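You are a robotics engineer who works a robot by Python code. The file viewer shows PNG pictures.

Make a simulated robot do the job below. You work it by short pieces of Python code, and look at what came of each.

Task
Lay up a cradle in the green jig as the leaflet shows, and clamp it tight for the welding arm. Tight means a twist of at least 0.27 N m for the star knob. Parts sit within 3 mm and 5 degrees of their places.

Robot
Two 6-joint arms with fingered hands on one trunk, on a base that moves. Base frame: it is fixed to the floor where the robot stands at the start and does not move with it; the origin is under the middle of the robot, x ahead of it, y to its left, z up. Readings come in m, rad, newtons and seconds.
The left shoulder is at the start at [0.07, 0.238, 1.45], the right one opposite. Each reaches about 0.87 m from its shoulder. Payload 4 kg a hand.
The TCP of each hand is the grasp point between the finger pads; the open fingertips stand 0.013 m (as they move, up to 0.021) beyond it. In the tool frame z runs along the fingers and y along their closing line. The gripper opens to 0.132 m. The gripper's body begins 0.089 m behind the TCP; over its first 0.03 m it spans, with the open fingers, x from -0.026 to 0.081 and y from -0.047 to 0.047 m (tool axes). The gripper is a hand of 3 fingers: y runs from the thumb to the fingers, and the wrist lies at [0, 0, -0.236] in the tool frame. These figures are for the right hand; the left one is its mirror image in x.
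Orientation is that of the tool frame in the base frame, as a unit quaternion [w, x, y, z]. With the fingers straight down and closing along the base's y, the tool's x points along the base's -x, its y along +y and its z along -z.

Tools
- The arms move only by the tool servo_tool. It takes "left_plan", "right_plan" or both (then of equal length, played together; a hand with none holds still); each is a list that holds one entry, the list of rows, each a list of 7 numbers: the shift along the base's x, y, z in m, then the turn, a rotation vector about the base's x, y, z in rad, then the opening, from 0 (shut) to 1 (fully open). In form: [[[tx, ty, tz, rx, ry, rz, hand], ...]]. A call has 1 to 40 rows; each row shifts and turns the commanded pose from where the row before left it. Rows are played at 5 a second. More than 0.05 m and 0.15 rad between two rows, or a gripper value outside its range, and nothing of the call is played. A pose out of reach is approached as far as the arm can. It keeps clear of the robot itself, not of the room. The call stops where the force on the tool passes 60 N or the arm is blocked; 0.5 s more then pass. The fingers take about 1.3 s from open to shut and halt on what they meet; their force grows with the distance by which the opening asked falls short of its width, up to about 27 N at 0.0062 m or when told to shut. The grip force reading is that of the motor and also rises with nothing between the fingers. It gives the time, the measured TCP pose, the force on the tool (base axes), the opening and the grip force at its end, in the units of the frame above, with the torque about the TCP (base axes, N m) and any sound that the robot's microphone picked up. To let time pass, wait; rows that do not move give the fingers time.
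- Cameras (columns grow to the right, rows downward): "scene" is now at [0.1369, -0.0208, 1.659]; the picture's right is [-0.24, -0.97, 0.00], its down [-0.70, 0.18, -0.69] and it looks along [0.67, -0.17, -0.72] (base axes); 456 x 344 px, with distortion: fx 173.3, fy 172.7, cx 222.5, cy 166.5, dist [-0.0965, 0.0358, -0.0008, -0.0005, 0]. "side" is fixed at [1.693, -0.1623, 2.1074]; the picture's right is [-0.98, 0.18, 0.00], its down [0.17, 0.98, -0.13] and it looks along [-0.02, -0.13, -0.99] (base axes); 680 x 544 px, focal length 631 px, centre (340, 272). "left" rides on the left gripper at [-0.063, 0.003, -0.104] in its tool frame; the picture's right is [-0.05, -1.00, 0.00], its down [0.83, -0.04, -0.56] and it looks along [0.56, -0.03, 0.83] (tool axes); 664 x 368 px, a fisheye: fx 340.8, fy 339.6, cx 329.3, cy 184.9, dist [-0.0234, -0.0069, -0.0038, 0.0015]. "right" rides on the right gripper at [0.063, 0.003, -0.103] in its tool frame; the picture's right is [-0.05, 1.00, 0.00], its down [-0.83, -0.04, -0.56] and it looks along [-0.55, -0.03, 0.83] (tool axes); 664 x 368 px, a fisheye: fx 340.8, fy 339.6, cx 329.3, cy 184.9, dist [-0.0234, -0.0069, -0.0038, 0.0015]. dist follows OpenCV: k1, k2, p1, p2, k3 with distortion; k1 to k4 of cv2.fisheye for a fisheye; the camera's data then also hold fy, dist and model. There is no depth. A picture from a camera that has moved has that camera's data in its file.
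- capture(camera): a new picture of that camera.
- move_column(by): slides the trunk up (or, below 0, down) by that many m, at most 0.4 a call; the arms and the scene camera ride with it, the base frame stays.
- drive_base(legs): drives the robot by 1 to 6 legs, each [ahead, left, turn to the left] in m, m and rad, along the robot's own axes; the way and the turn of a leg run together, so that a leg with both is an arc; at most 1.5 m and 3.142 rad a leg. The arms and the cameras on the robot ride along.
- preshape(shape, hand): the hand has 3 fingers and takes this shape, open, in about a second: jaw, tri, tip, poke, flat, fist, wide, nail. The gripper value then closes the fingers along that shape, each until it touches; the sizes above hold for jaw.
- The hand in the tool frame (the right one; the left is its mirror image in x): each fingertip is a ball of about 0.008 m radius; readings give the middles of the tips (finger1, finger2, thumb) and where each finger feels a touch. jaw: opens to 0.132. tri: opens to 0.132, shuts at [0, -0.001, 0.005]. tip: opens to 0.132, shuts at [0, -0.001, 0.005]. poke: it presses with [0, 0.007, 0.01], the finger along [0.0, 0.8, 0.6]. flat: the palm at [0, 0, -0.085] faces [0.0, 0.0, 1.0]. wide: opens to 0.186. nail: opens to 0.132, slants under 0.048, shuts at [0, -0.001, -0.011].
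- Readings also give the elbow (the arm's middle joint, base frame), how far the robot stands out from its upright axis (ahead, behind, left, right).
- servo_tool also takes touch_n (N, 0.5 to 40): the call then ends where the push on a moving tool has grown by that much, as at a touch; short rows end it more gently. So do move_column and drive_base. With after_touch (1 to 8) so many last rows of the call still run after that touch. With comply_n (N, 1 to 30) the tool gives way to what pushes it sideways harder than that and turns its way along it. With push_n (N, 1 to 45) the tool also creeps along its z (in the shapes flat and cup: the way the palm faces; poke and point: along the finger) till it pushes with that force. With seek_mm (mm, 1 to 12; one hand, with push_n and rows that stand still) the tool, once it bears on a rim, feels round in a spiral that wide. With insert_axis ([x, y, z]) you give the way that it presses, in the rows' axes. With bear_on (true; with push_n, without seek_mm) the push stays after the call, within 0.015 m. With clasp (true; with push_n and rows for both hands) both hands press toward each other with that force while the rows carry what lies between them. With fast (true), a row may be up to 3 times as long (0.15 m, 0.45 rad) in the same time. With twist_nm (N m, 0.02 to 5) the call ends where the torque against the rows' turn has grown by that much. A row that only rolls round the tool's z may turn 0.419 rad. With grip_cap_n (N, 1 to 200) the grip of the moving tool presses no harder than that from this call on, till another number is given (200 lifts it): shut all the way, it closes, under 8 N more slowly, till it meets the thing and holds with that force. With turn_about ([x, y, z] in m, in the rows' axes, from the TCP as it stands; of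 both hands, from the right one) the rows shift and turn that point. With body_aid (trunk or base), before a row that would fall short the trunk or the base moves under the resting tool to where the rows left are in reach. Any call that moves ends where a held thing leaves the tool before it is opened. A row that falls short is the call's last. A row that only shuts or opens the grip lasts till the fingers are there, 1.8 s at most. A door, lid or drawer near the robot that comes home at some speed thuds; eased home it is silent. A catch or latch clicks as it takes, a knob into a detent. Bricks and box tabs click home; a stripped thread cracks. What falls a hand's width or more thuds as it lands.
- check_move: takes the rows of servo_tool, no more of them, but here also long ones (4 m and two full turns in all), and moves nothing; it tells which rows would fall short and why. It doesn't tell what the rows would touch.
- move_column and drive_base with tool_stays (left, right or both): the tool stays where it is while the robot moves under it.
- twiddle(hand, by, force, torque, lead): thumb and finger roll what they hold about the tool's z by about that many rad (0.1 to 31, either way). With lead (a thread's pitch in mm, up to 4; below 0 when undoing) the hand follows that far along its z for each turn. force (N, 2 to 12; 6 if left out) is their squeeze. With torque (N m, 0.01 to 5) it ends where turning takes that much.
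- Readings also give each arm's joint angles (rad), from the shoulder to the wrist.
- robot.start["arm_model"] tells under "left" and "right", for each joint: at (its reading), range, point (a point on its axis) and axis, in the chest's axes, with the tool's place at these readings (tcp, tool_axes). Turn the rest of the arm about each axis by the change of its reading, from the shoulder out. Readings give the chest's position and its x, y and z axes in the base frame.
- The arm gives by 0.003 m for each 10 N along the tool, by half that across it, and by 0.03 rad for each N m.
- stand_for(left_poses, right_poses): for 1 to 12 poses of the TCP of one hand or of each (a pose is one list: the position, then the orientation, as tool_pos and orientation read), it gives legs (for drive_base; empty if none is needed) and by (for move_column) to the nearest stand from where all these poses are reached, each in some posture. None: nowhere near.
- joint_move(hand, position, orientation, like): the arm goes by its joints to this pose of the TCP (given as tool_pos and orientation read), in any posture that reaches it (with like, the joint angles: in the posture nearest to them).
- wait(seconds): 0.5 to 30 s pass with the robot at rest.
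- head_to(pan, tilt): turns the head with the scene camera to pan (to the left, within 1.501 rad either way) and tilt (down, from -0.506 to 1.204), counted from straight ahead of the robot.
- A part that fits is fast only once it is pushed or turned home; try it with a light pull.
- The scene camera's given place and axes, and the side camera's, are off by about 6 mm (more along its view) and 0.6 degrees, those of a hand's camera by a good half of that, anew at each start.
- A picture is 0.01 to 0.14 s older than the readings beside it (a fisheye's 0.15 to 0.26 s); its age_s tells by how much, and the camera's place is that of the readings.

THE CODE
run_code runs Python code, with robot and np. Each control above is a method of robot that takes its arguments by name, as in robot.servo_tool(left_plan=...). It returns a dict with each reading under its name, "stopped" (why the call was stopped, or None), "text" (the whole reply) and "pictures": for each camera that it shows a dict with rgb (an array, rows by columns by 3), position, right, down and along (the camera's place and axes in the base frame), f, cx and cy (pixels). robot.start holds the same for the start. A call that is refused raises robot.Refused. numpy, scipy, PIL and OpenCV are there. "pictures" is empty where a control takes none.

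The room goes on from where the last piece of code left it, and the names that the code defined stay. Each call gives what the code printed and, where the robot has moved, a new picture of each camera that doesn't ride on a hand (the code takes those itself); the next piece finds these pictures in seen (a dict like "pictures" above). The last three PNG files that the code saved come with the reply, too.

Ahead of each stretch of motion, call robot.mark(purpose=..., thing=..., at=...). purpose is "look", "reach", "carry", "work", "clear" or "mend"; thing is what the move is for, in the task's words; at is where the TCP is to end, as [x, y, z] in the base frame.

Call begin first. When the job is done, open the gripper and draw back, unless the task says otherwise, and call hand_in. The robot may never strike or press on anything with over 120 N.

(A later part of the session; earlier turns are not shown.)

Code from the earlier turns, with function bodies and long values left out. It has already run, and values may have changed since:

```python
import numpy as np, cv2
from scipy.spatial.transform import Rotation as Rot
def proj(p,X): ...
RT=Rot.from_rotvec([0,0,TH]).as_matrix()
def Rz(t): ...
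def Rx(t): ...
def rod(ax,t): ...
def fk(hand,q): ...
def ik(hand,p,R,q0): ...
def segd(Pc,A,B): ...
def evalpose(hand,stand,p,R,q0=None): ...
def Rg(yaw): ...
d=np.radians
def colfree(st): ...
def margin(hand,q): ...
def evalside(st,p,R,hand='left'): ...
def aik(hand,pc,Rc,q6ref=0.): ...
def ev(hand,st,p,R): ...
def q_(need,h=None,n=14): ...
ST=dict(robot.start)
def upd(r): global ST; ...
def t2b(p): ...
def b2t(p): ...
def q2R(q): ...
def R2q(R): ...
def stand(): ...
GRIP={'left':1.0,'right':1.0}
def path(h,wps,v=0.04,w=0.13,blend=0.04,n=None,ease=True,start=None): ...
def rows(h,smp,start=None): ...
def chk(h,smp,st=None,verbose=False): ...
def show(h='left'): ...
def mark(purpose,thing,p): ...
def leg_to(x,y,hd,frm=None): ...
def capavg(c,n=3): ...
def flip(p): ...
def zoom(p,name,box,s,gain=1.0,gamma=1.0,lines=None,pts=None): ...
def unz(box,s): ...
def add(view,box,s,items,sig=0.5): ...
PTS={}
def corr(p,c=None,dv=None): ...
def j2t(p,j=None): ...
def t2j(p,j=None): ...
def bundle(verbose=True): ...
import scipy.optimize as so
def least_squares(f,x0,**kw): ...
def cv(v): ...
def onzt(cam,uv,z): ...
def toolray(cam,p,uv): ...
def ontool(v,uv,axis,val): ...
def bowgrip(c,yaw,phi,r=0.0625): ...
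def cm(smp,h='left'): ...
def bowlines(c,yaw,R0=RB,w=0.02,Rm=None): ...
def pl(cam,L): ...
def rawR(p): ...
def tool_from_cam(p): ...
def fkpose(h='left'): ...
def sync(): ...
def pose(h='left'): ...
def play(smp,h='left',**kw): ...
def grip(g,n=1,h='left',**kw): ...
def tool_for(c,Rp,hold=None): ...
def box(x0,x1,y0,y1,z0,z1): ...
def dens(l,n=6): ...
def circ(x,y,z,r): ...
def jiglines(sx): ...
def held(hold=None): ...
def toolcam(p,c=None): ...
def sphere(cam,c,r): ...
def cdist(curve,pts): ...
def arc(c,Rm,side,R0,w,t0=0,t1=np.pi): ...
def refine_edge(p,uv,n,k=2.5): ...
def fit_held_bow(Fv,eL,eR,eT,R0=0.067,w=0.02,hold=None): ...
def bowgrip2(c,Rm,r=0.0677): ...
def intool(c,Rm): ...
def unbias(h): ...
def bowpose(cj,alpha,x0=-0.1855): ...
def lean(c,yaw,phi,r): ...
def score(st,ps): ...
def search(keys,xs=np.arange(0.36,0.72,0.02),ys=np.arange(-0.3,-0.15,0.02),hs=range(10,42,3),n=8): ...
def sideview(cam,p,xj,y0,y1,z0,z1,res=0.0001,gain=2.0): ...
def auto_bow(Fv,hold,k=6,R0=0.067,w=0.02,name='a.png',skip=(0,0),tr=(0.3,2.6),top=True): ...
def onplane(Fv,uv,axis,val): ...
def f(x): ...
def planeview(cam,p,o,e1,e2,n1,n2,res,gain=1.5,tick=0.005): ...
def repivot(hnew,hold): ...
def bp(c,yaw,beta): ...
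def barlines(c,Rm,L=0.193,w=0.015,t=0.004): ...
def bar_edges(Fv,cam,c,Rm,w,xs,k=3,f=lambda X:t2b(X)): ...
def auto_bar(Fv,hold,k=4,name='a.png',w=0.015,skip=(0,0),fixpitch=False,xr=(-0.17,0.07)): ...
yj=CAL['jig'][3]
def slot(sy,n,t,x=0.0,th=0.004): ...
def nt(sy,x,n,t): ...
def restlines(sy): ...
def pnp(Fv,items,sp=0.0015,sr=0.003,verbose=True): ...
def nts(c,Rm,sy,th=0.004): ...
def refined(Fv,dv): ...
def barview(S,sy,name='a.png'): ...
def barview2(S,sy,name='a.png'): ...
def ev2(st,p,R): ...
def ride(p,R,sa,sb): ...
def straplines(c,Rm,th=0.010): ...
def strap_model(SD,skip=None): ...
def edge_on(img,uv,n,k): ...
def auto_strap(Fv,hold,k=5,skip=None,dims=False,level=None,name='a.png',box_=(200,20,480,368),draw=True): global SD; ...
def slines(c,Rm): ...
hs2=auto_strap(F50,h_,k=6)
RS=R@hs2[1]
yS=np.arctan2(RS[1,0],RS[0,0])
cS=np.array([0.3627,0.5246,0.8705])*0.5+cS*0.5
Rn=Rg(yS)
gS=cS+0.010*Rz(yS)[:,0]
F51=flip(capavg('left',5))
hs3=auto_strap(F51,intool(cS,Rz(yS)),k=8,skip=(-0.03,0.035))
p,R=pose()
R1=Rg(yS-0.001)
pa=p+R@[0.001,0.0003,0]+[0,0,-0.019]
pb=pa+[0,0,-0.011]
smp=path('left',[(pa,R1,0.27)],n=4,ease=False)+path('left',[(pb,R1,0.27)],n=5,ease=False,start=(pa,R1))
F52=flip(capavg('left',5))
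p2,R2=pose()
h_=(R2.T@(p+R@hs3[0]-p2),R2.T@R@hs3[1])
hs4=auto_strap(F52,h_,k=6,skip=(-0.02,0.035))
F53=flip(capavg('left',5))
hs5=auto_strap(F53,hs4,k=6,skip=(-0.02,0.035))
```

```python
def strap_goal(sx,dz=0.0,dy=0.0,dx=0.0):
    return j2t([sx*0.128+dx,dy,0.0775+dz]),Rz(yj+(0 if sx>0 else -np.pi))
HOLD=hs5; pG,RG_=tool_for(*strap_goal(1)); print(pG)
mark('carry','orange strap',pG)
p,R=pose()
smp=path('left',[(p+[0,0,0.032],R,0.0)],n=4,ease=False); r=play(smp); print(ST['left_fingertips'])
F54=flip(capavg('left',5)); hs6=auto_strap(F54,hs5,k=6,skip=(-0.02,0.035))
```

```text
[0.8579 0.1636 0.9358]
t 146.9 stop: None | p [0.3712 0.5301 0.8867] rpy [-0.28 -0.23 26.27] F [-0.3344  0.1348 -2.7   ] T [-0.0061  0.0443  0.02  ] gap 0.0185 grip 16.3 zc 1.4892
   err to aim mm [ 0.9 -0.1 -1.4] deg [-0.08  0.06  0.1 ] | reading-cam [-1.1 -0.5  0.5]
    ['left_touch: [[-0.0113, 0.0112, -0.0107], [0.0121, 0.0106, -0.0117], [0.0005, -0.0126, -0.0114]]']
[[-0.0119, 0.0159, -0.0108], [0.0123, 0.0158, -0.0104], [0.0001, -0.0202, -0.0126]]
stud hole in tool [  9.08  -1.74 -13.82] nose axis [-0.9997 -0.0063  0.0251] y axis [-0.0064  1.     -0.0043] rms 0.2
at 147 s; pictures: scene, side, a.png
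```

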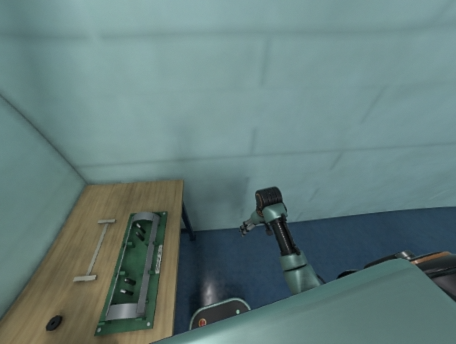

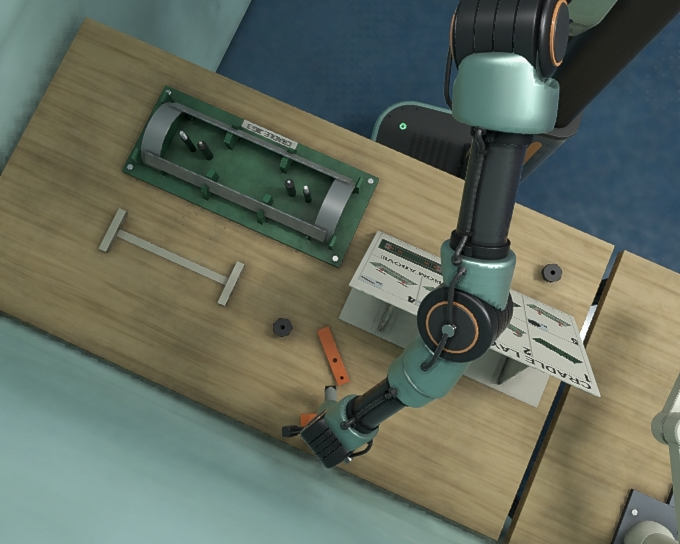

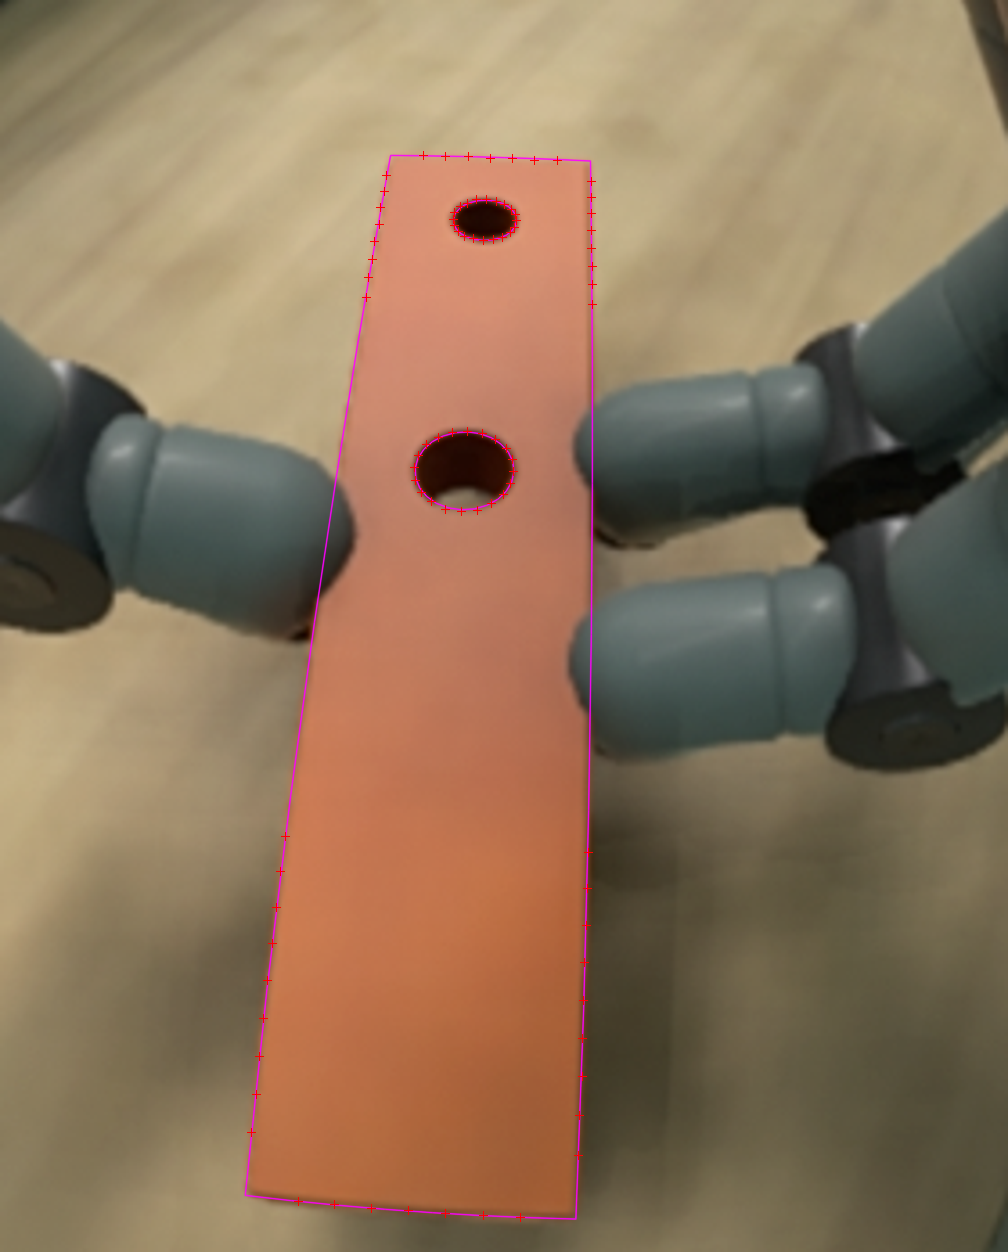

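```python
HOLD=hs6
pV,RV=tool_for(*strap_goal(1,dz=0.038,dy=0.026,dx=-0.036)); print(pV)
smp=path('left',[([0.45,0.495,0.905],Rg(d(21)),0.0),([0.56,0.42,0.935],Rg(d(14)),0.0),([0.72,0.275,0.982],Rg(d(5)),0.0),(pV,RV,0.0)],v=0.036,w=0.14,blend=0.04)
chk('left',smp); cm(smp); r=play(smp)
F55=flip(capavg('left',6)); hs7=auto_strap(F55,hs6,k=6,skip=(-0.02,0.035),draw=False)
zoom(F55,'a.png',(130,0,530,368),3.3,1.5,0.85)
zoom(F55,'b.png',(130,0,530,368),3.3,1.5,0.85,lines=pl(corr(F55),jiglines(1)+jiglines(-1)+restlines(1)+restlines(-1)))
```

```text
[0.8219 0.1895 0.9745]
left rows 19 min margin 0.32 min leaflet clearance 0.044 q6 0.96 1.55 max dq 0.11
every row is in reach
t 151.9 stop: None | p [0.8205 0.1902 0.9749] rpy [-0.23 -1.57  0.5 ] F [-0.2477 -0.1693 -2.9   ] T [ 0.0113 -0.0165  0.01  ] gap 0.0185 grip 16.2 zc 1.4895
   err to aim mm [-1.4  0.7  0.5] deg [ 0.02 -0.13 -0.26] | reading-cam [-0.8 -0.4 -0.2]
    ['left_touch: [[-0.0098, 0.0099, -0.0112], [0.0118, 0.0113, -0.0112], [0.0001, -0.0123, -0.0128]]']
stud hole in tool [  8.67  -1.71 -14.01] nose axis [-0.9998 -0.0097  0.0144] y axis [-0.0098  0.9999 -0.007 ] rms 0.3
at 152 s; pictures: scene, side, a.png, b.png
```

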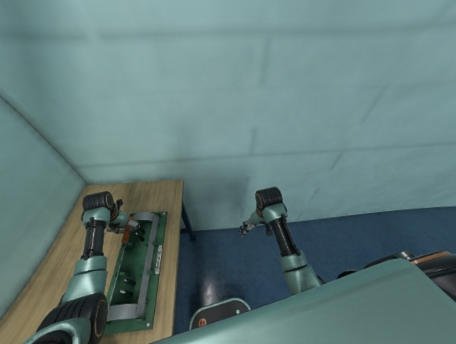

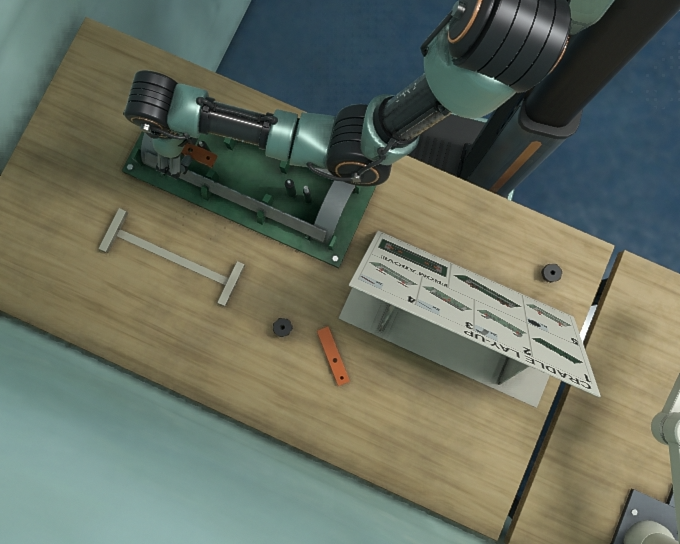

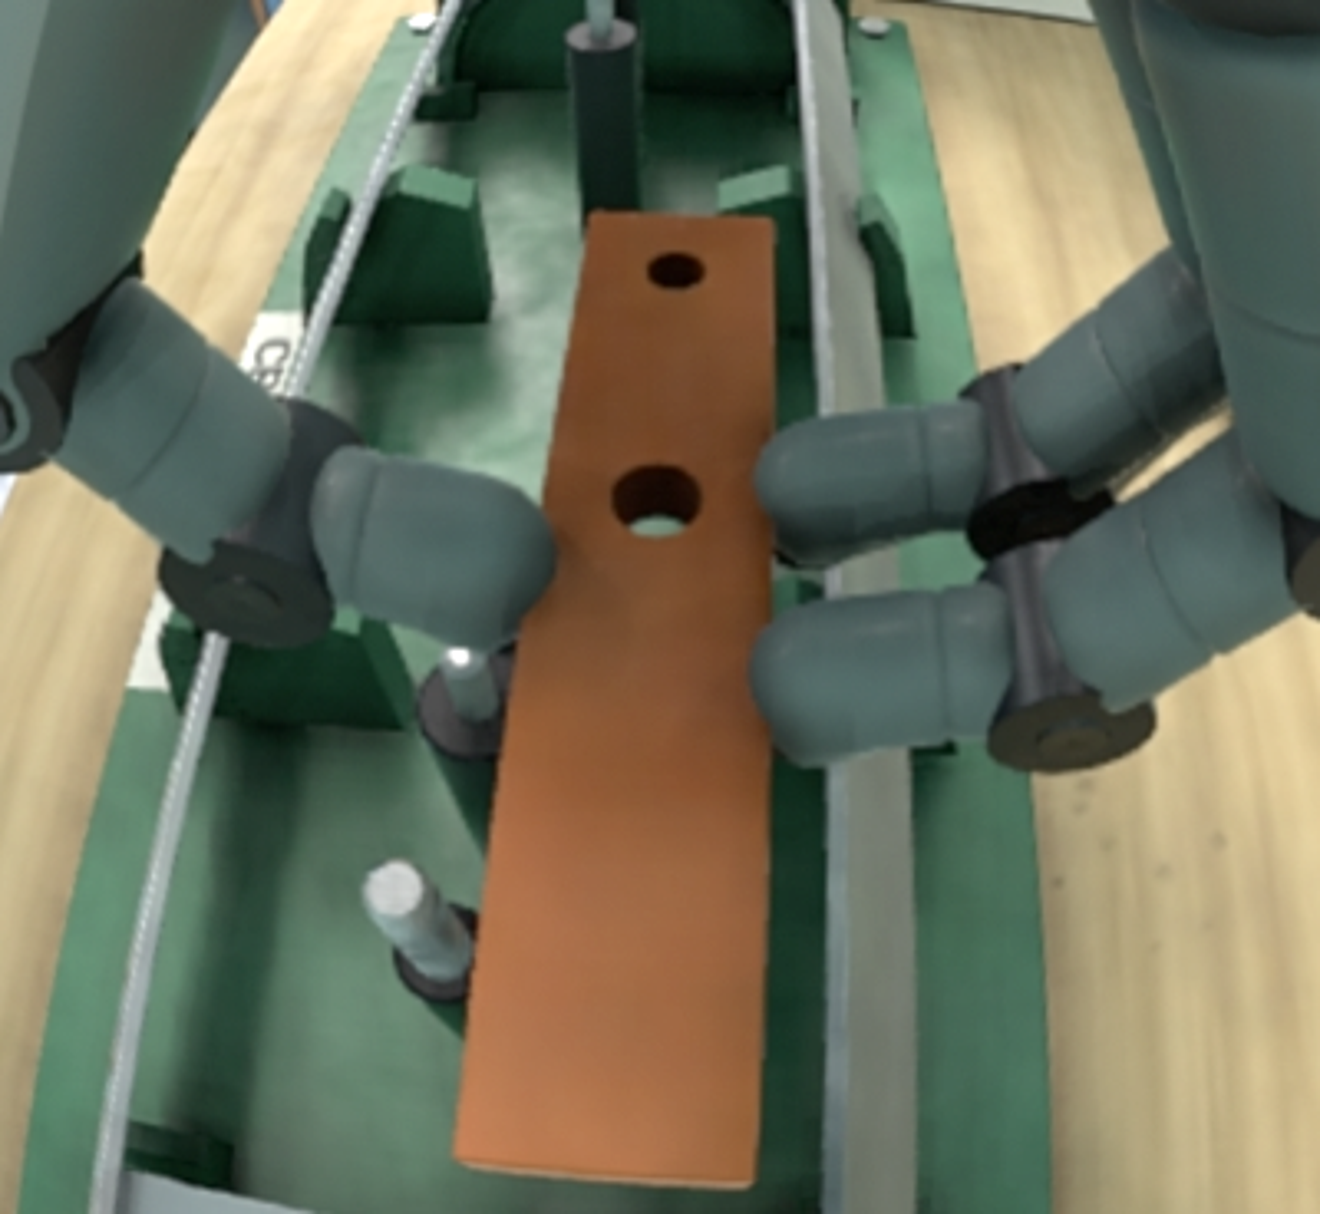

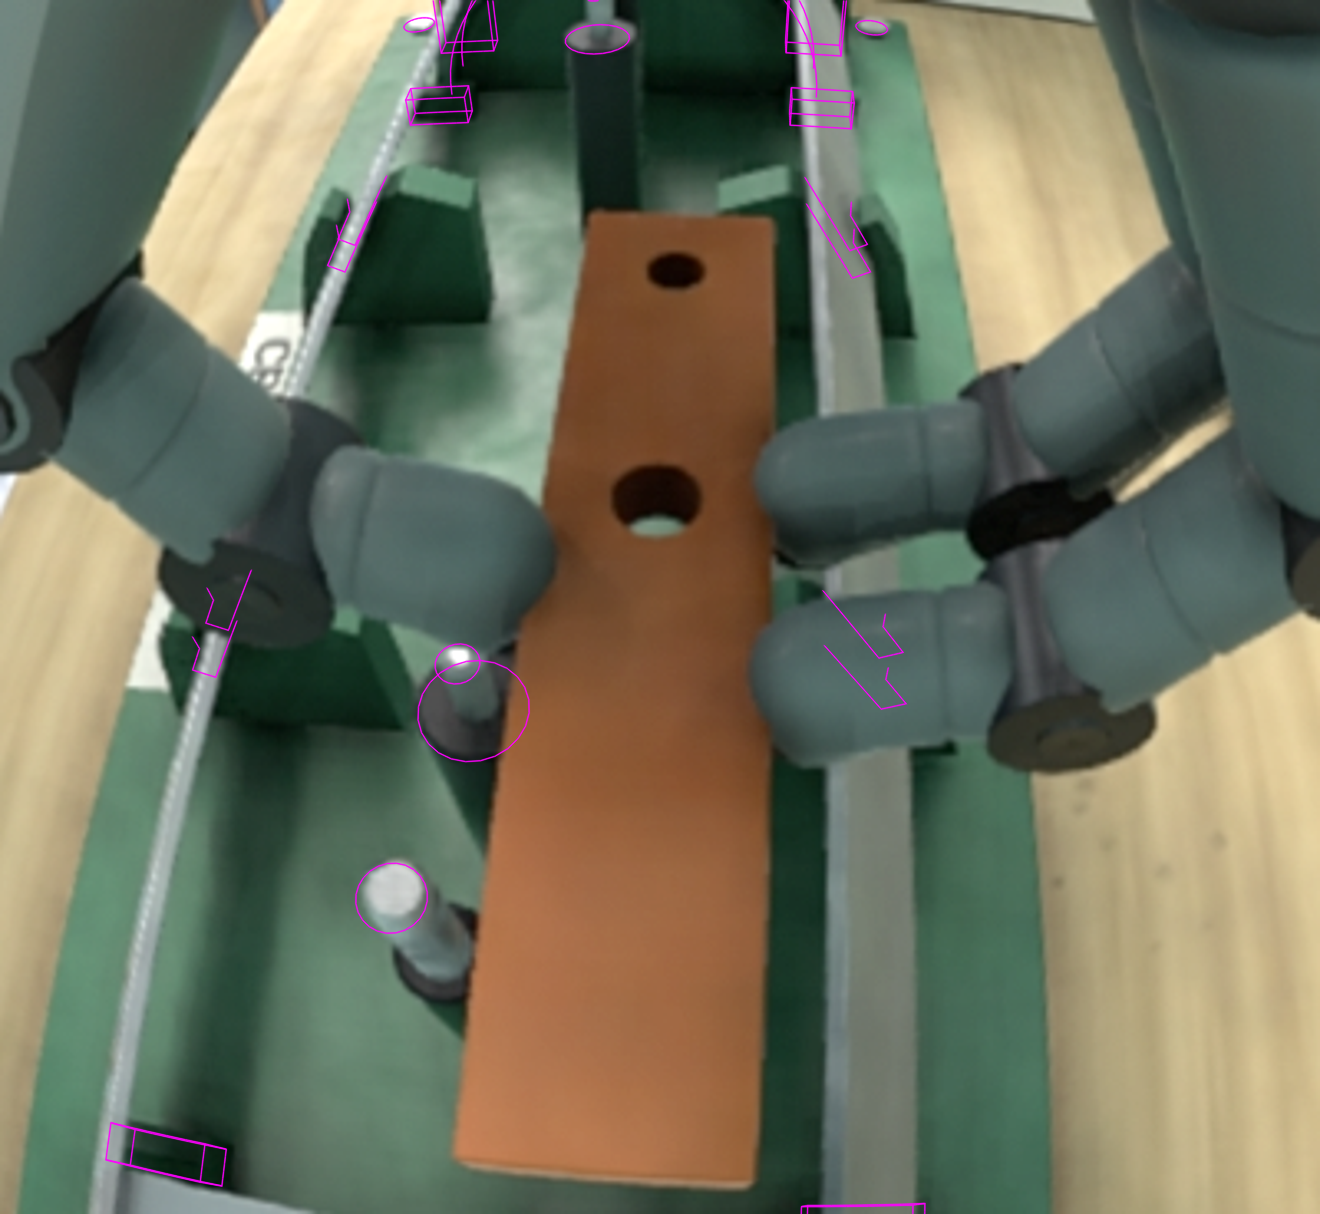

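```python
_sm0=strap_model
def strap_model(SD,skip=None):
    P,N=_sm0(SD,skip); m=np.ones(len(P),bool); m[:-40]=~(N[:-40,0]>0.9); return P[m],N[m]
for F in (F53,F54,F55): hs7=auto_strap(F,hs6,k=4,skip=(-0.02,0.035),draw=False)
u=unz((130,0),3.3)
def J(n,sx,sy): return PTS[n]*[sx,sy,1]
it=[(J('stud',1,1),u(396,889)),(J('pin',1,1),u(460,662)),(J('sh',1,1),u(476,707)),(J('sh',-1,1),u(602,37)),(J('bolt',-1,-1),u(421,24)),(J('bolt',-1,1),u(873,27)),(J('rbi',-1,-1),u(490,322)),(J('rto',-1,-1),u(476,178)),(J('rti',-1,1),u(719,208)),(J('rto',-1,1),u(719,181)),(J('rei',-1,1),u(914,337)),(J('rbo',1,-1),u(402,729)),(J('reo',1,1),u(955,755)),(J('lni',1,-1),u(232,1140))]
dp,dr,dv=pnp(F55,it); pt,Rt=refined(F55,dv); p,R=pose(); print((pt-p)*1000,Rot.from_matrix(Rt@R.T).as_rotvec()*1000)
cam=corr(F55,dv=dv); print('stud seen at',t2j(onzt(cam,u(396,889),0.8726+0.0937)[0]))
def holes(pt,Rt,h):
    c=pt+Rt@h[0]; Rm=Rt@h[1]
    print('  stud hole underside',(t2j(c-0.01*Rm[:,2])*1000).round(1),'heel hole underside',(t2j(c+Rm@[-0.036,0,-0.01])*1000).round(1),'nose',(t2j(c+Rm@[0.057,0,-0.01])*1000).round(1),'roll %.3f'%Rm[2,1])
holes(pt,Rt,hs7)
```

```text
stud hole in tool [  9.14  -1.77 -14.27] nose axis [-1.     -0.0029  0.0092] y axis [-0.003   0.9999 -0.0109] rms 0.17
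stud hole in tool [  9.02  -1.73 -13.86] nose axis [-0.9997 -0.0063  0.0253] y axis [-0.0064  1.     -0.0024] rms 0.2
stud hole in tool [  8.86  -1.72 -13.86] nose axis [-0.9999 -0.0096  0.0143] y axis [-0.0097  0.9999 -0.0049] rms 0.29
dp mm [ 0.8 -0.4  0.1] dr mrad [-0.8 -1.4  2.5] res [-0.1  0.6  0.5 -1.1  0.3 -0.7 -0.2 -0.   0.5 -0.8  0.6 -0.6 -0.8  0.1  0.1  1.2 -0.6  1.  -0.   0.7 -0.  -0.3 -0.1  0.4 -0.  -0.5 -0.3  0.5] sd [0.2 0.2 0.4 1.9 1.7 1.1]
[ 0.799  -0.362   0.1251] [-0.7913 -1.4165  2.4909]
stud seen at [0.1278 0.     0.0937]
  stud hole underside [ 91.7  26.4 106.1] heel hole underside [ 55.7  26.6 105.6] nose [148.7  26.1 106.9] roll 0.000
at 152 s; pictures: none, as the robot has not moved
```

```python
def rel_goal(pt,Rt,pG,RG):
    """true pose (pt,Rt) -> goal, expressed against the commanded bookkeeping pose"""
    p,R=pose(); return p+(pG-pt),RG@Rt.T@R
HOLD=hs7
pG,RG_=rel_goal(pt,Rt,*tool_for(*strap_goal(1,dz=0.030)))
p,R=pose()
smp=path('left',[(pG+[-0.004,0.003,0.004],RG_,0.0),(pG,RG_,0.0)],v=0.016,blend=0.01); r=play(smp)
F56=flip(capavg('left',6)); hs8=auto_strap(F56,hs7,k=4,skip=(-0.02,0.035),draw=False)
cands=[J(n,sx,sy) for n in('rbi','rbo','rti','rto','rei','reo','bolt','sh','pin','lipi','lipo') for sx in(-1,1) for sy in(-1,1)]
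zoom(F56,'a.png',(130,0,530,368),3.3,1.5,0.85)
zoom(F56,'b.png',(130,0,530,368),3.3,1.5,0.85,pts=proj(corr(F56),t2b(j2t(np.array(cands)))))
holes(*pose(),hs8)
```

```text
t 153.4 stop: None | p [0.8577 0.1628 0.9645] rpy [-0.05 -0.64  0.79] F [-0.1129  0.1651 -2.9   ] T [-0.0139  0.0026  0.02  ] gap 0.0185 grip 15.9 zc 1.4894
   err to aim mm [ 0.8 -1.2 -1.7] deg [ 0.2   0.1  -0.01] | reading-cam [ 0.3 -2.6  1.3]
    ['left_touch: [[-0.0114, 0.0102, -0.0108], [0.0125, 0.0113, -0.0125], [0.0004, -0.0125, -0.012]]']
stud hole in tool [  8.96  -1.76 -13.62] nose axis [-0.9998 -0.009   0.0167] y axis [-0.0091  0.9999 -0.0053] rms 0.16
  stud hole underside [127.9  -0.9  95.5] heel hole underside [91.9 -0.8 95.7] nose [184.9  -1.   95.2] roll 0.005
at 153 s; pictures: scene, side, a.png, b.png
```

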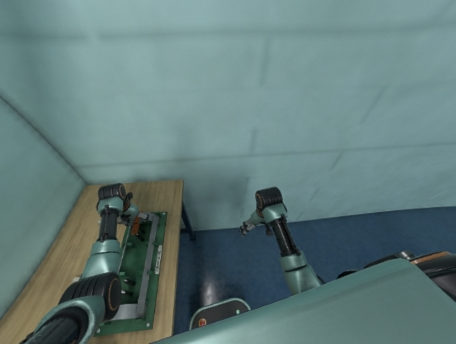

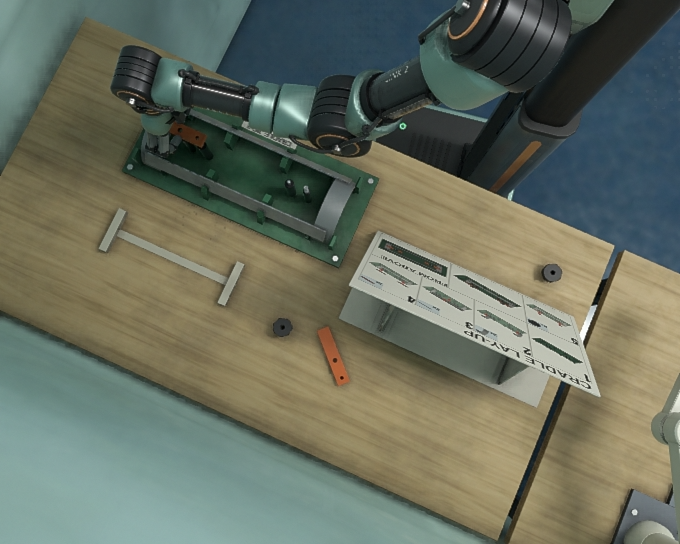

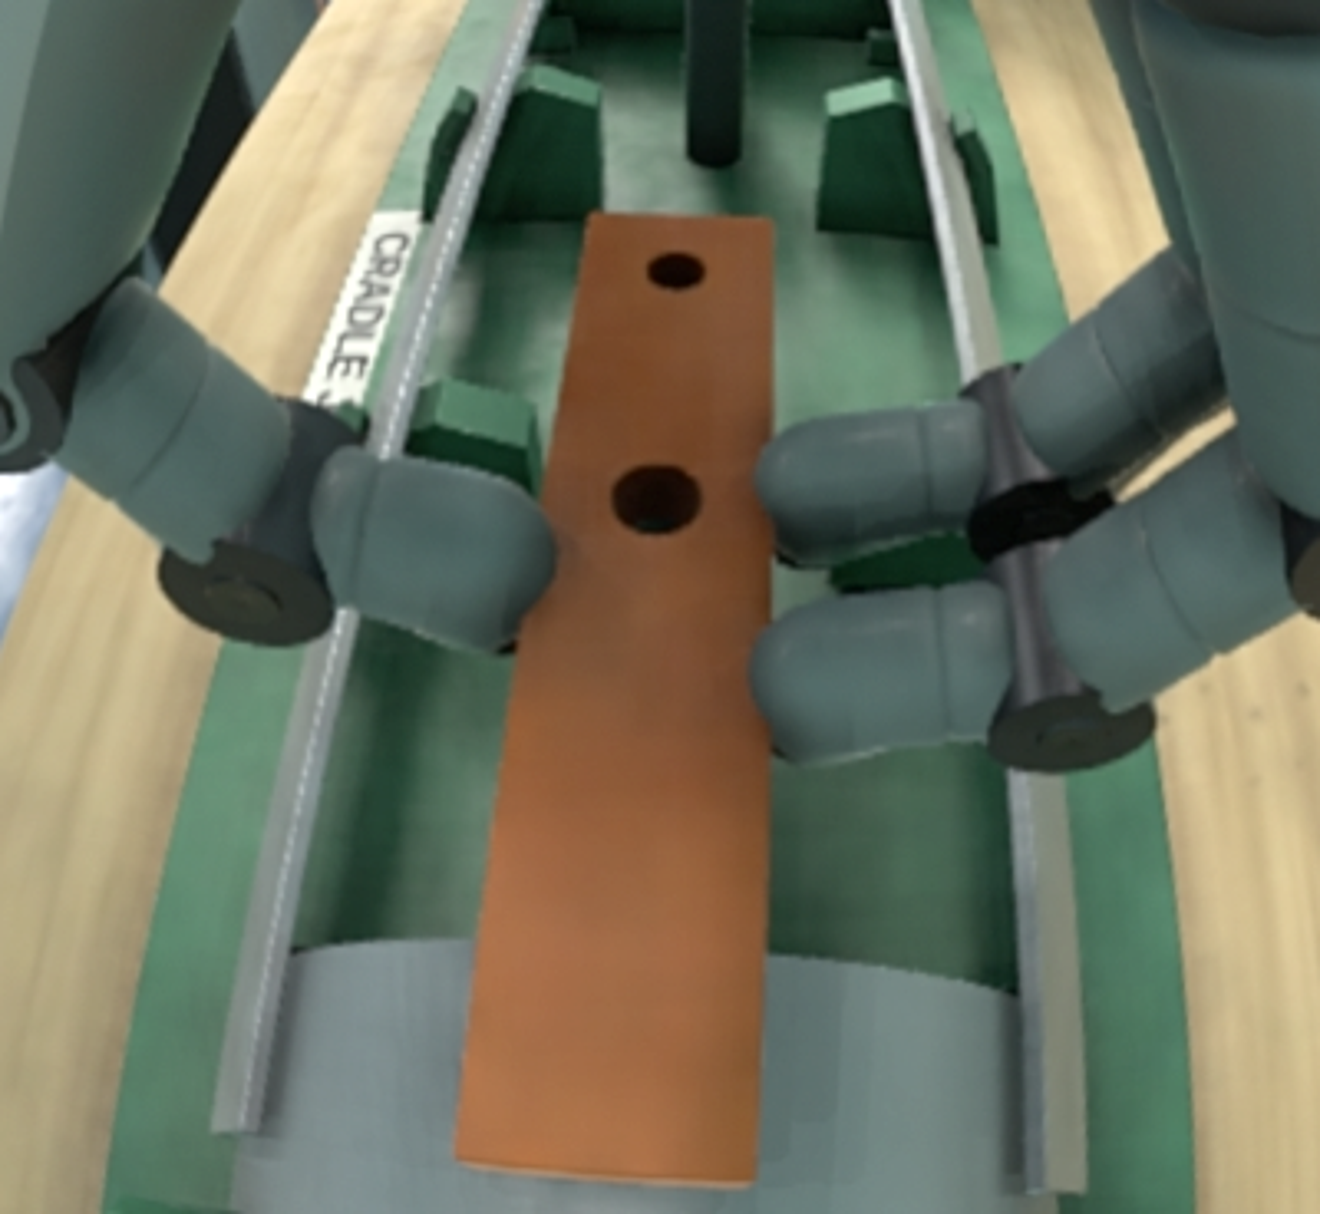

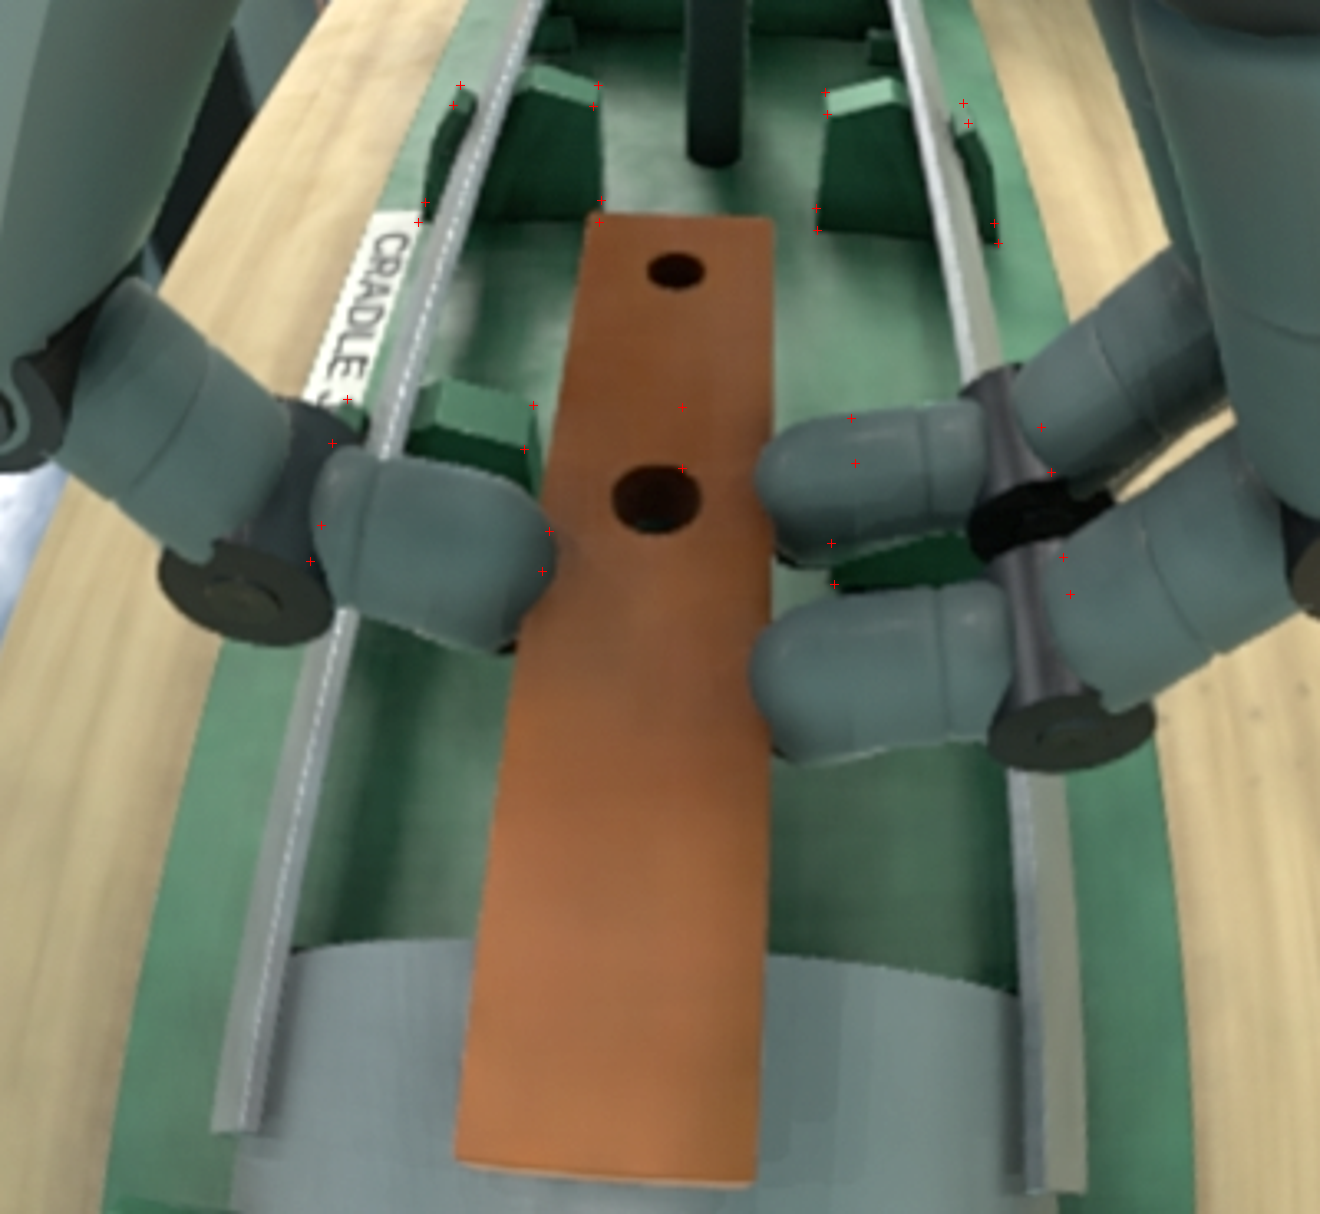

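```python
def plate_edges(Fv,dv,xs,k=3):
    cam=corr(Fv,dv=dv); rgb=Fv['rgb'].astype(float); img=rgb[...,1]-rgb[...,0]; out=[]
    for sy in(-1,1):
        for x in xs:
            X=np.array([x,sy*0.0996,0]); q=proj(cam,t2b(j2t([X,X+[0.002,0,0],X+[0,sy*0.002,0]])))
            if not(8<q[0,0]<656 and 8<q[0,1]<360): continue
            t_=q[1]-q[0]; n_=np.array([-t_[1],t_[0]])/np.linalg.norm(t_); n_*=np.sign(n_@(q[2]-q[0])); e,g=edge_on(img,q[0],n_,k)
            if g>7: out.append((X,q[0]+e*n_,n_))
    return out
def pnp2(Fv,items,xs,sp=0.0015,sr=0.003):
    dv=pnp(Fv,items,verbose=False)[2] if items else np.zeros(6); ed=plate_edges(Fv,dv,xs)
    X=j2t(np.array([i[0] for i in items])); U=np.array([i[1] for i in items]); EX=np.array([e[0] for e in ed]); EU=np.array([e[1] for e in ed]); EN=np.array([e[2] for e in ed])
    def f(x):
        c=corr(Fv,dv=x[:6]); return np.r_[((proj(c,t2b(X))-U)/0.6).ravel(),((proj(c,t2b(j2t(EX+np.c_[0*EX[:,0],np.sign(EX[:,1])*x[6],0*EX[:,0]])))-EU)*EN).sum(1)/0.6,x[:3]/sp,x[3:6]/sr,x[6]/0.0004]
    s=so.least_squares(f,np.r_[dv,0],x_scale=0.001,loss='soft_l1',f_scale=1.5)
    print('dp mm',(RT.T@s.x[:3]*1000).round(1),'dr',(RT.T@s.x[3:6]*1000).round(1),'half width',round(0.0996+s.x[6],4),'pt res',(s.fun[:2*len(X)]*0.6).round(1),'edges',len(ed),'rms %.2f'%(0.6*np.sqrt((s.fun[2*len(X):-7]**2).mean())))
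    return s.x[:6]
it=[(J('rto',-1,-1),u(600,84)),(J('rti',-1,-1),u(597,105)),(J('rto',-1,1),u(827,92)),(J('rti',-1,1),u(828,115)),(J('rbi',-1,1),u(817,230)),(J('rei',-1,1),u(998,244)),(J('rti',1,-1),u(536,403)),(J('rto',1,-1),u(526,448)),(J('rbo',1,1),u(834,586))]
dv=pnp2(F56,it,np.r_[np.arange(-0.12,-0.03,0.015),np.arange(0.09,0.2,0.012)]); pt,Rt=refined(F56,dv); holes(pt,Rt,hs8)
```

```text
dp mm [0.7 0.1 0.9] dr [ 4.  -2.4  3.4] half width 0.0992 pt res [-0.   0.  -0.4  0.3 -0.   0.3  0.1  0.1  0.1 -0.1  0.2  0.1 -0.4  0.2 -0.2 -0.  -0.3 -0.9] edges 28 rms 0.10
  stud hole underside [128.6  -0.8  96.3] heel hole underside [92.6 -0.9 96.4] nose [185.6  -0.8  96.1] roll 0.009
at 153 s; pictures: none, as the robot has not moved
```

```python
p,R=pose(); pa=p+[-0.0006,0.0008,-0.0005]; R1=Rx(-0.005)@R; pb=pa+[0,0,-0.031]
smp=[(pa,R1,0.0)]+path('left',[(pb,R1,0.0)],n=9,ease=False,start=(pa,R1))
r=play(smp,touch_n=4)
F57=flip(capavg('left',6)); hs9=auto_strap(F57,hs8,k=3,skip=(-0.02,0.035),draw=False); holes(*pose(),hs8)
zoom(F57,'a.png',(130,0,530,368),3.3,1.5,0.85)
```

```text
t 156.3 stop: stopped in row 10 (left hand): the force on the tool changed by as much as was asked; the commanded pose now lies on the row's line, as far along as the tool got | p [0.8583 0.1636 0.937 ] rpy [-0.51 -0.59  0.71] F [ 0.0649 -0.8036  1.2   ] T [-0.0143  0.0387  0.03  ] gap 0.0185 grip 15.8 zc 1.4894
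   err to aim mm [ 1.2 -0.   4. ] deg [-0.18  0.04 -0.09] | reading-cam [-1.9 -2.  -0.3]
    ['left_touch: [[-0.011, 0.0092, -0.011], [0.0127, 0.0112, -0.0126], [0.0004, -0.014, -0.0123]]', "stopped in row 10 (left hand): the force on the tool changed by as much as was asked; the commanded pose now lies on the row's line, as far along as the tool got"]
stud hole in tool [  9.48  -1.81 -13.75] nose axis [-0.9999 -0.0097  0.0059] y axis [-0.0097  0.9999 -0.0094] rms 0.6
  stud hole underside [128.5  -0.1  68. ] heel hole underside [92.5  0.1 68.2] nose [185.5  -0.3  67.6] roll -0.004
at 156 s; pictures: scene, side, a.png
```

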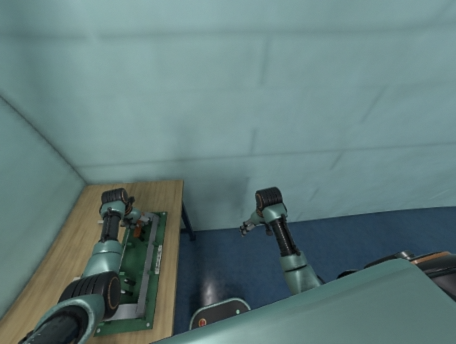

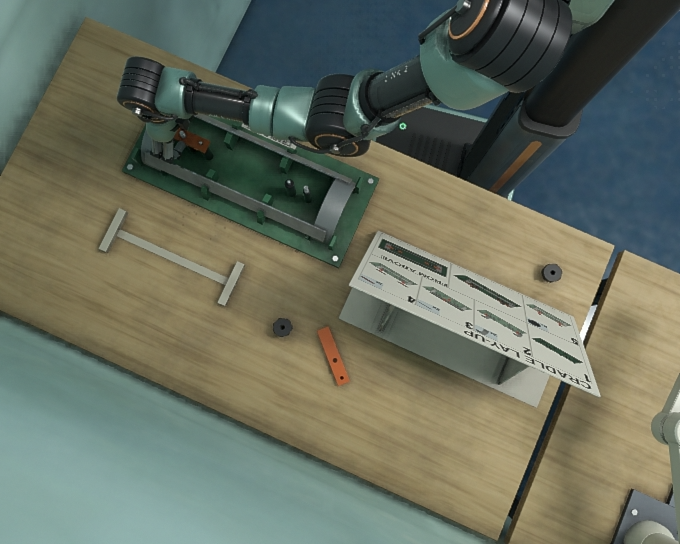

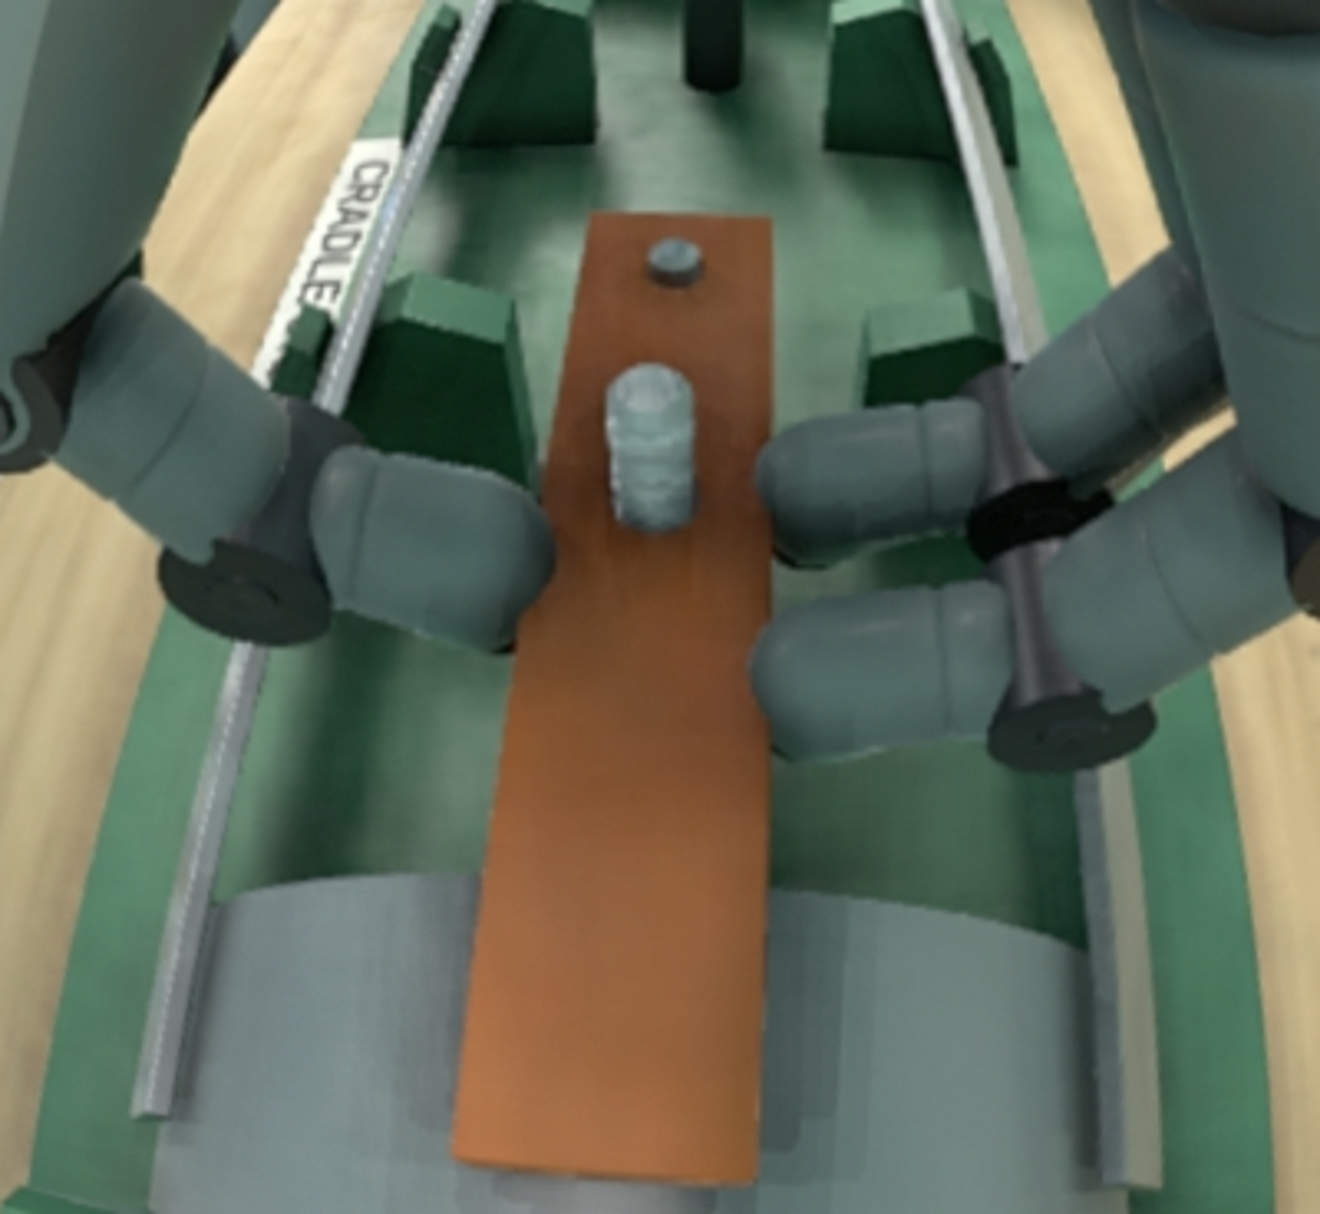

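```python
c1S=np.array([0.4121,0.4256,0.8705]); y1=np.arctan2(0.4256-0.4503,0.4121-0.3862); g1=c1S+0.010*Rz(y1)[:,0]; R1g=Rg(y1); print(np.degrees(y1),g1)
for z in(0.9,0.884,0.856): print(z,ev2(stand(),[g1[0],g1[1],z],R1g))
for z in(0.9,0.885,0.875,0.865): print('knob',z,ev2(stand(),[0.5305,0.41,z],Rg(0)))
p,R=pose(); pu=p+[0,0,0.042]
smp2=path('left',[(pu+[-0.005,0.004,0],R,0.27),([0.72,0.275,0.978],Rg(d(-12)),0.27),([0.56,0.40,0.93],Rg(d(-30)),0.27),([0.465,0.422,0.903],Rg(d(-41)),0.27),([g1[0],g1[1],0.884],R1g,0.27)],v=0.038,w=0.14,blend=0.02)
chk('left',smp2,verbose=True)
```

```text
-43.64146146193957 [0.4193 0.4187 0.8705]
0.9 q [-0.91  1.21  0.    1.43  1.39 -0.62  0.41] el [0.27 0.32 1.4 ] upper 0.267 fore1 0.150 fore2 0.108 hand 0.110
0.884 q [-0.81  1.1   0.    1.37  1.32 -0.69  0.35] el [0.26 0.31 1.37] upper 0.239 fore1 0.126 fore2 0.100 hand 0.110
0.856 q [-0.66  0.97  0.    1.25  1.23 -0.76  0.25] el [0.26 0.28 1.33] upper 0.200 fore1 0.091 fore2 0.082 hand 0.116
knob 0.9 q [-0.43  0.96  0.    1.36  1.06 -1.03  1.2 ] el [0.29 0.29 1.31] upper 0.183 fore1 0.100 fore2 0.092 hand 0.136
knob 0.885 q [-0.38  0.91  0.    1.3   1.02 -1.04  1.15] el [0.3  0.28 1.3 ] upper 0.169 fore1 0.084 fore2 0.079 hand 0.137
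knob 0.875 q [-0.35  0.87  0.    1.26  0.99 -1.03  1.12] el [0.3  0.27 1.29] upper 0.161 fore1 0.074 fore2 0.071 hand 0.137
knob 0.865 q [-0.32  0.84  0.    1.21  0.97 -1.03  1.09] el [0.31 0.27 1.28] upper 0.154 fore1 0.065 fore2 0.063 hand 0.139
[0.857 0.165 0.948] mg 0.46 cl 0.185 [ 0.46  0.1   0.    1.1   0.1  -1.55  1.37]
[0.854 0.167 0.968] mg 0.39 cl 0.181 [ 0.45  0.11  0.    1.18  0.11 -1.62  1.37]
[0.838 0.18  0.979] mg 0.34 cl 0.162 [ 0.4   0.15  0.    1.28  0.15 -1.67  1.35]
[0.809 0.203 0.979] mg 0.32 cl 0.131 [ 0.32  0.23  0.    1.37  0.22 -1.69  1.3 ]
[0.781 0.226 0.978] mg 0.31 cl 0.103 [ 0.25  0.31  0.    1.45  0.31 -1.7   1.26]
[0.752 0.249 0.978] mg 0.32 cl 0.078 [ 0.17  0.41  0.    1.51  0.41 -1.68  1.22]
[0.724 0.272 0.977] mg 0.36 cl 0.057 [ 0.09  0.51  0.    1.56  0.51 -1.65  1.19]
[0.696 0.294 0.971] mg 0.43 cl 0.045 [ 0.01  0.61  0.    1.58  0.61 -1.58  1.15]
[0.667 0.316 0.962] mg 0.51 cl 0.042 [-0.08  0.71  0.    1.58  0.71 -1.5   1.09]
[0.639 0.338 0.954] mg 0.61 cl 0.045 [-0.17  0.8   0.    1.56  0.8  -1.4   1.03]
[0.611 0.36  0.945] mg 0.71 cl 0.051 [-0.25  0.88  0.    1.54  0.89 -1.29  0.95]
[0.583 0.382 0.937] mg 0.81 cl 0.058 [-0.34  0.96  0.    1.5   0.98 -1.19  0.86]
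[0.554 0.4   0.928] mg 0.72 cl 0.069 [-0.43  1.02  0.    1.46  1.07 -1.09  0.76]
[0.52  0.409 0.919] mg 0.61 cl 0.069 [-0.54  1.07  0.    1.44  1.15 -0.97  0.66]
[0.485 0.417 0.909] mg 0.50 cl 0.068 [-0.65  1.11  0.    1.42  1.23 -0.86  0.55]
[0.451 0.421 0.897] mg 0.41 cl 0.063 [-0.74  1.12  0.    1.39  1.29 -0.76  0.44]
[0.429 0.419 0.888] mg 0.36 cl 0.061 [-0.79  1.11  0.    1.38  1.31 -0.71  0.38]
[0.419 0.419 0.884] mg 0.35 cl 0.060 [-0.81  1.1   0.    1.37  1.32 -0.69  0.35]
left rows 18 min margin 0.31 min leaflet clearance 0.042 q6 0.35 1.37 max dq 0.12
at 156 s; pictures: none, as the robot has not moved
```

```python
p,R=pose(); pu=p+[0,0,0.036]
mark('clear','orange strap',pu)
smp=[(p,R,0.2),(p+[0,0,0.001],R,0.27),(p+[0,0,0.015],R,0.27),(pu,R,0.27)]
r=play(smp)
F58=flip(capavg('left',5)); zoom(F58,'a.png',(130,0,530,368),3.3,1.5,0.85)
mark('reach','second orange strap',[g1[0],g1[1],0.8565])
smp2=path('left',[([0.83,0.19,0.98],Rg(d(-3)),0.27),([0.72,0.275,0.978],Rg(d(-12)),0.27),([0.56,0.40,0.93],Rg(d(-30)),0.27),([0.465,0.422,0.903],Rg(d(-41)),0.27),([g1[0],g1[1],0.882],R1g,0.27)],v=0.038,w=0.14,blend=0.02)
chk('left',smp2); r=play(smp2)
F59=flip(capavg('left',5)); ht1=auto_strap(F59,intool(c1S,Rz(y1)),k=8,skip=(-0.03,0.035),name='b.png')
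```

```text
t 158.4 stop: None | p [0.8554 0.1633 0.9727] rpy [-0.52 -0.61  0.77] F [0.0826 0.0564 0.1   ] T [ 0.003  -0.0222 -0.04  ] gap 0.0343 grip 0.1 zc 1.4894
   err to aim mm [-2.8 -0.3 -0.3] deg [-0.   -0.02  0.05] | reading-cam [ 0.8  0.6 -1.5]
left rows 17 min margin 0.31 min leaflet clearance 0.042 q6 0.34 1.35 max dq 0.11
t 162.7 stop: None | p [0.4229 0.4179 0.8819] rpy [  0.18  -0.19 -43.54] F [-0.0042  0.3605 -0.2   ] T [-0.0165 -0.0113  0.    ] gap 0.0346 grip 0.0 zc 1.4891
   err to aim mm [ 3.6 -0.8 -0.1] deg [-0.   -0.26  0.11] | reading-cam [-1.3 -0.5 -1.1]
stud hole in tool [12.48 -1.63 10.2 ] nose axis [-1.     -0.0057  0.0071] y axis [-0.0057  1.     -0.0004] rms 0.17
at 163 s; pictures: scene, side, a.png, b.png
```

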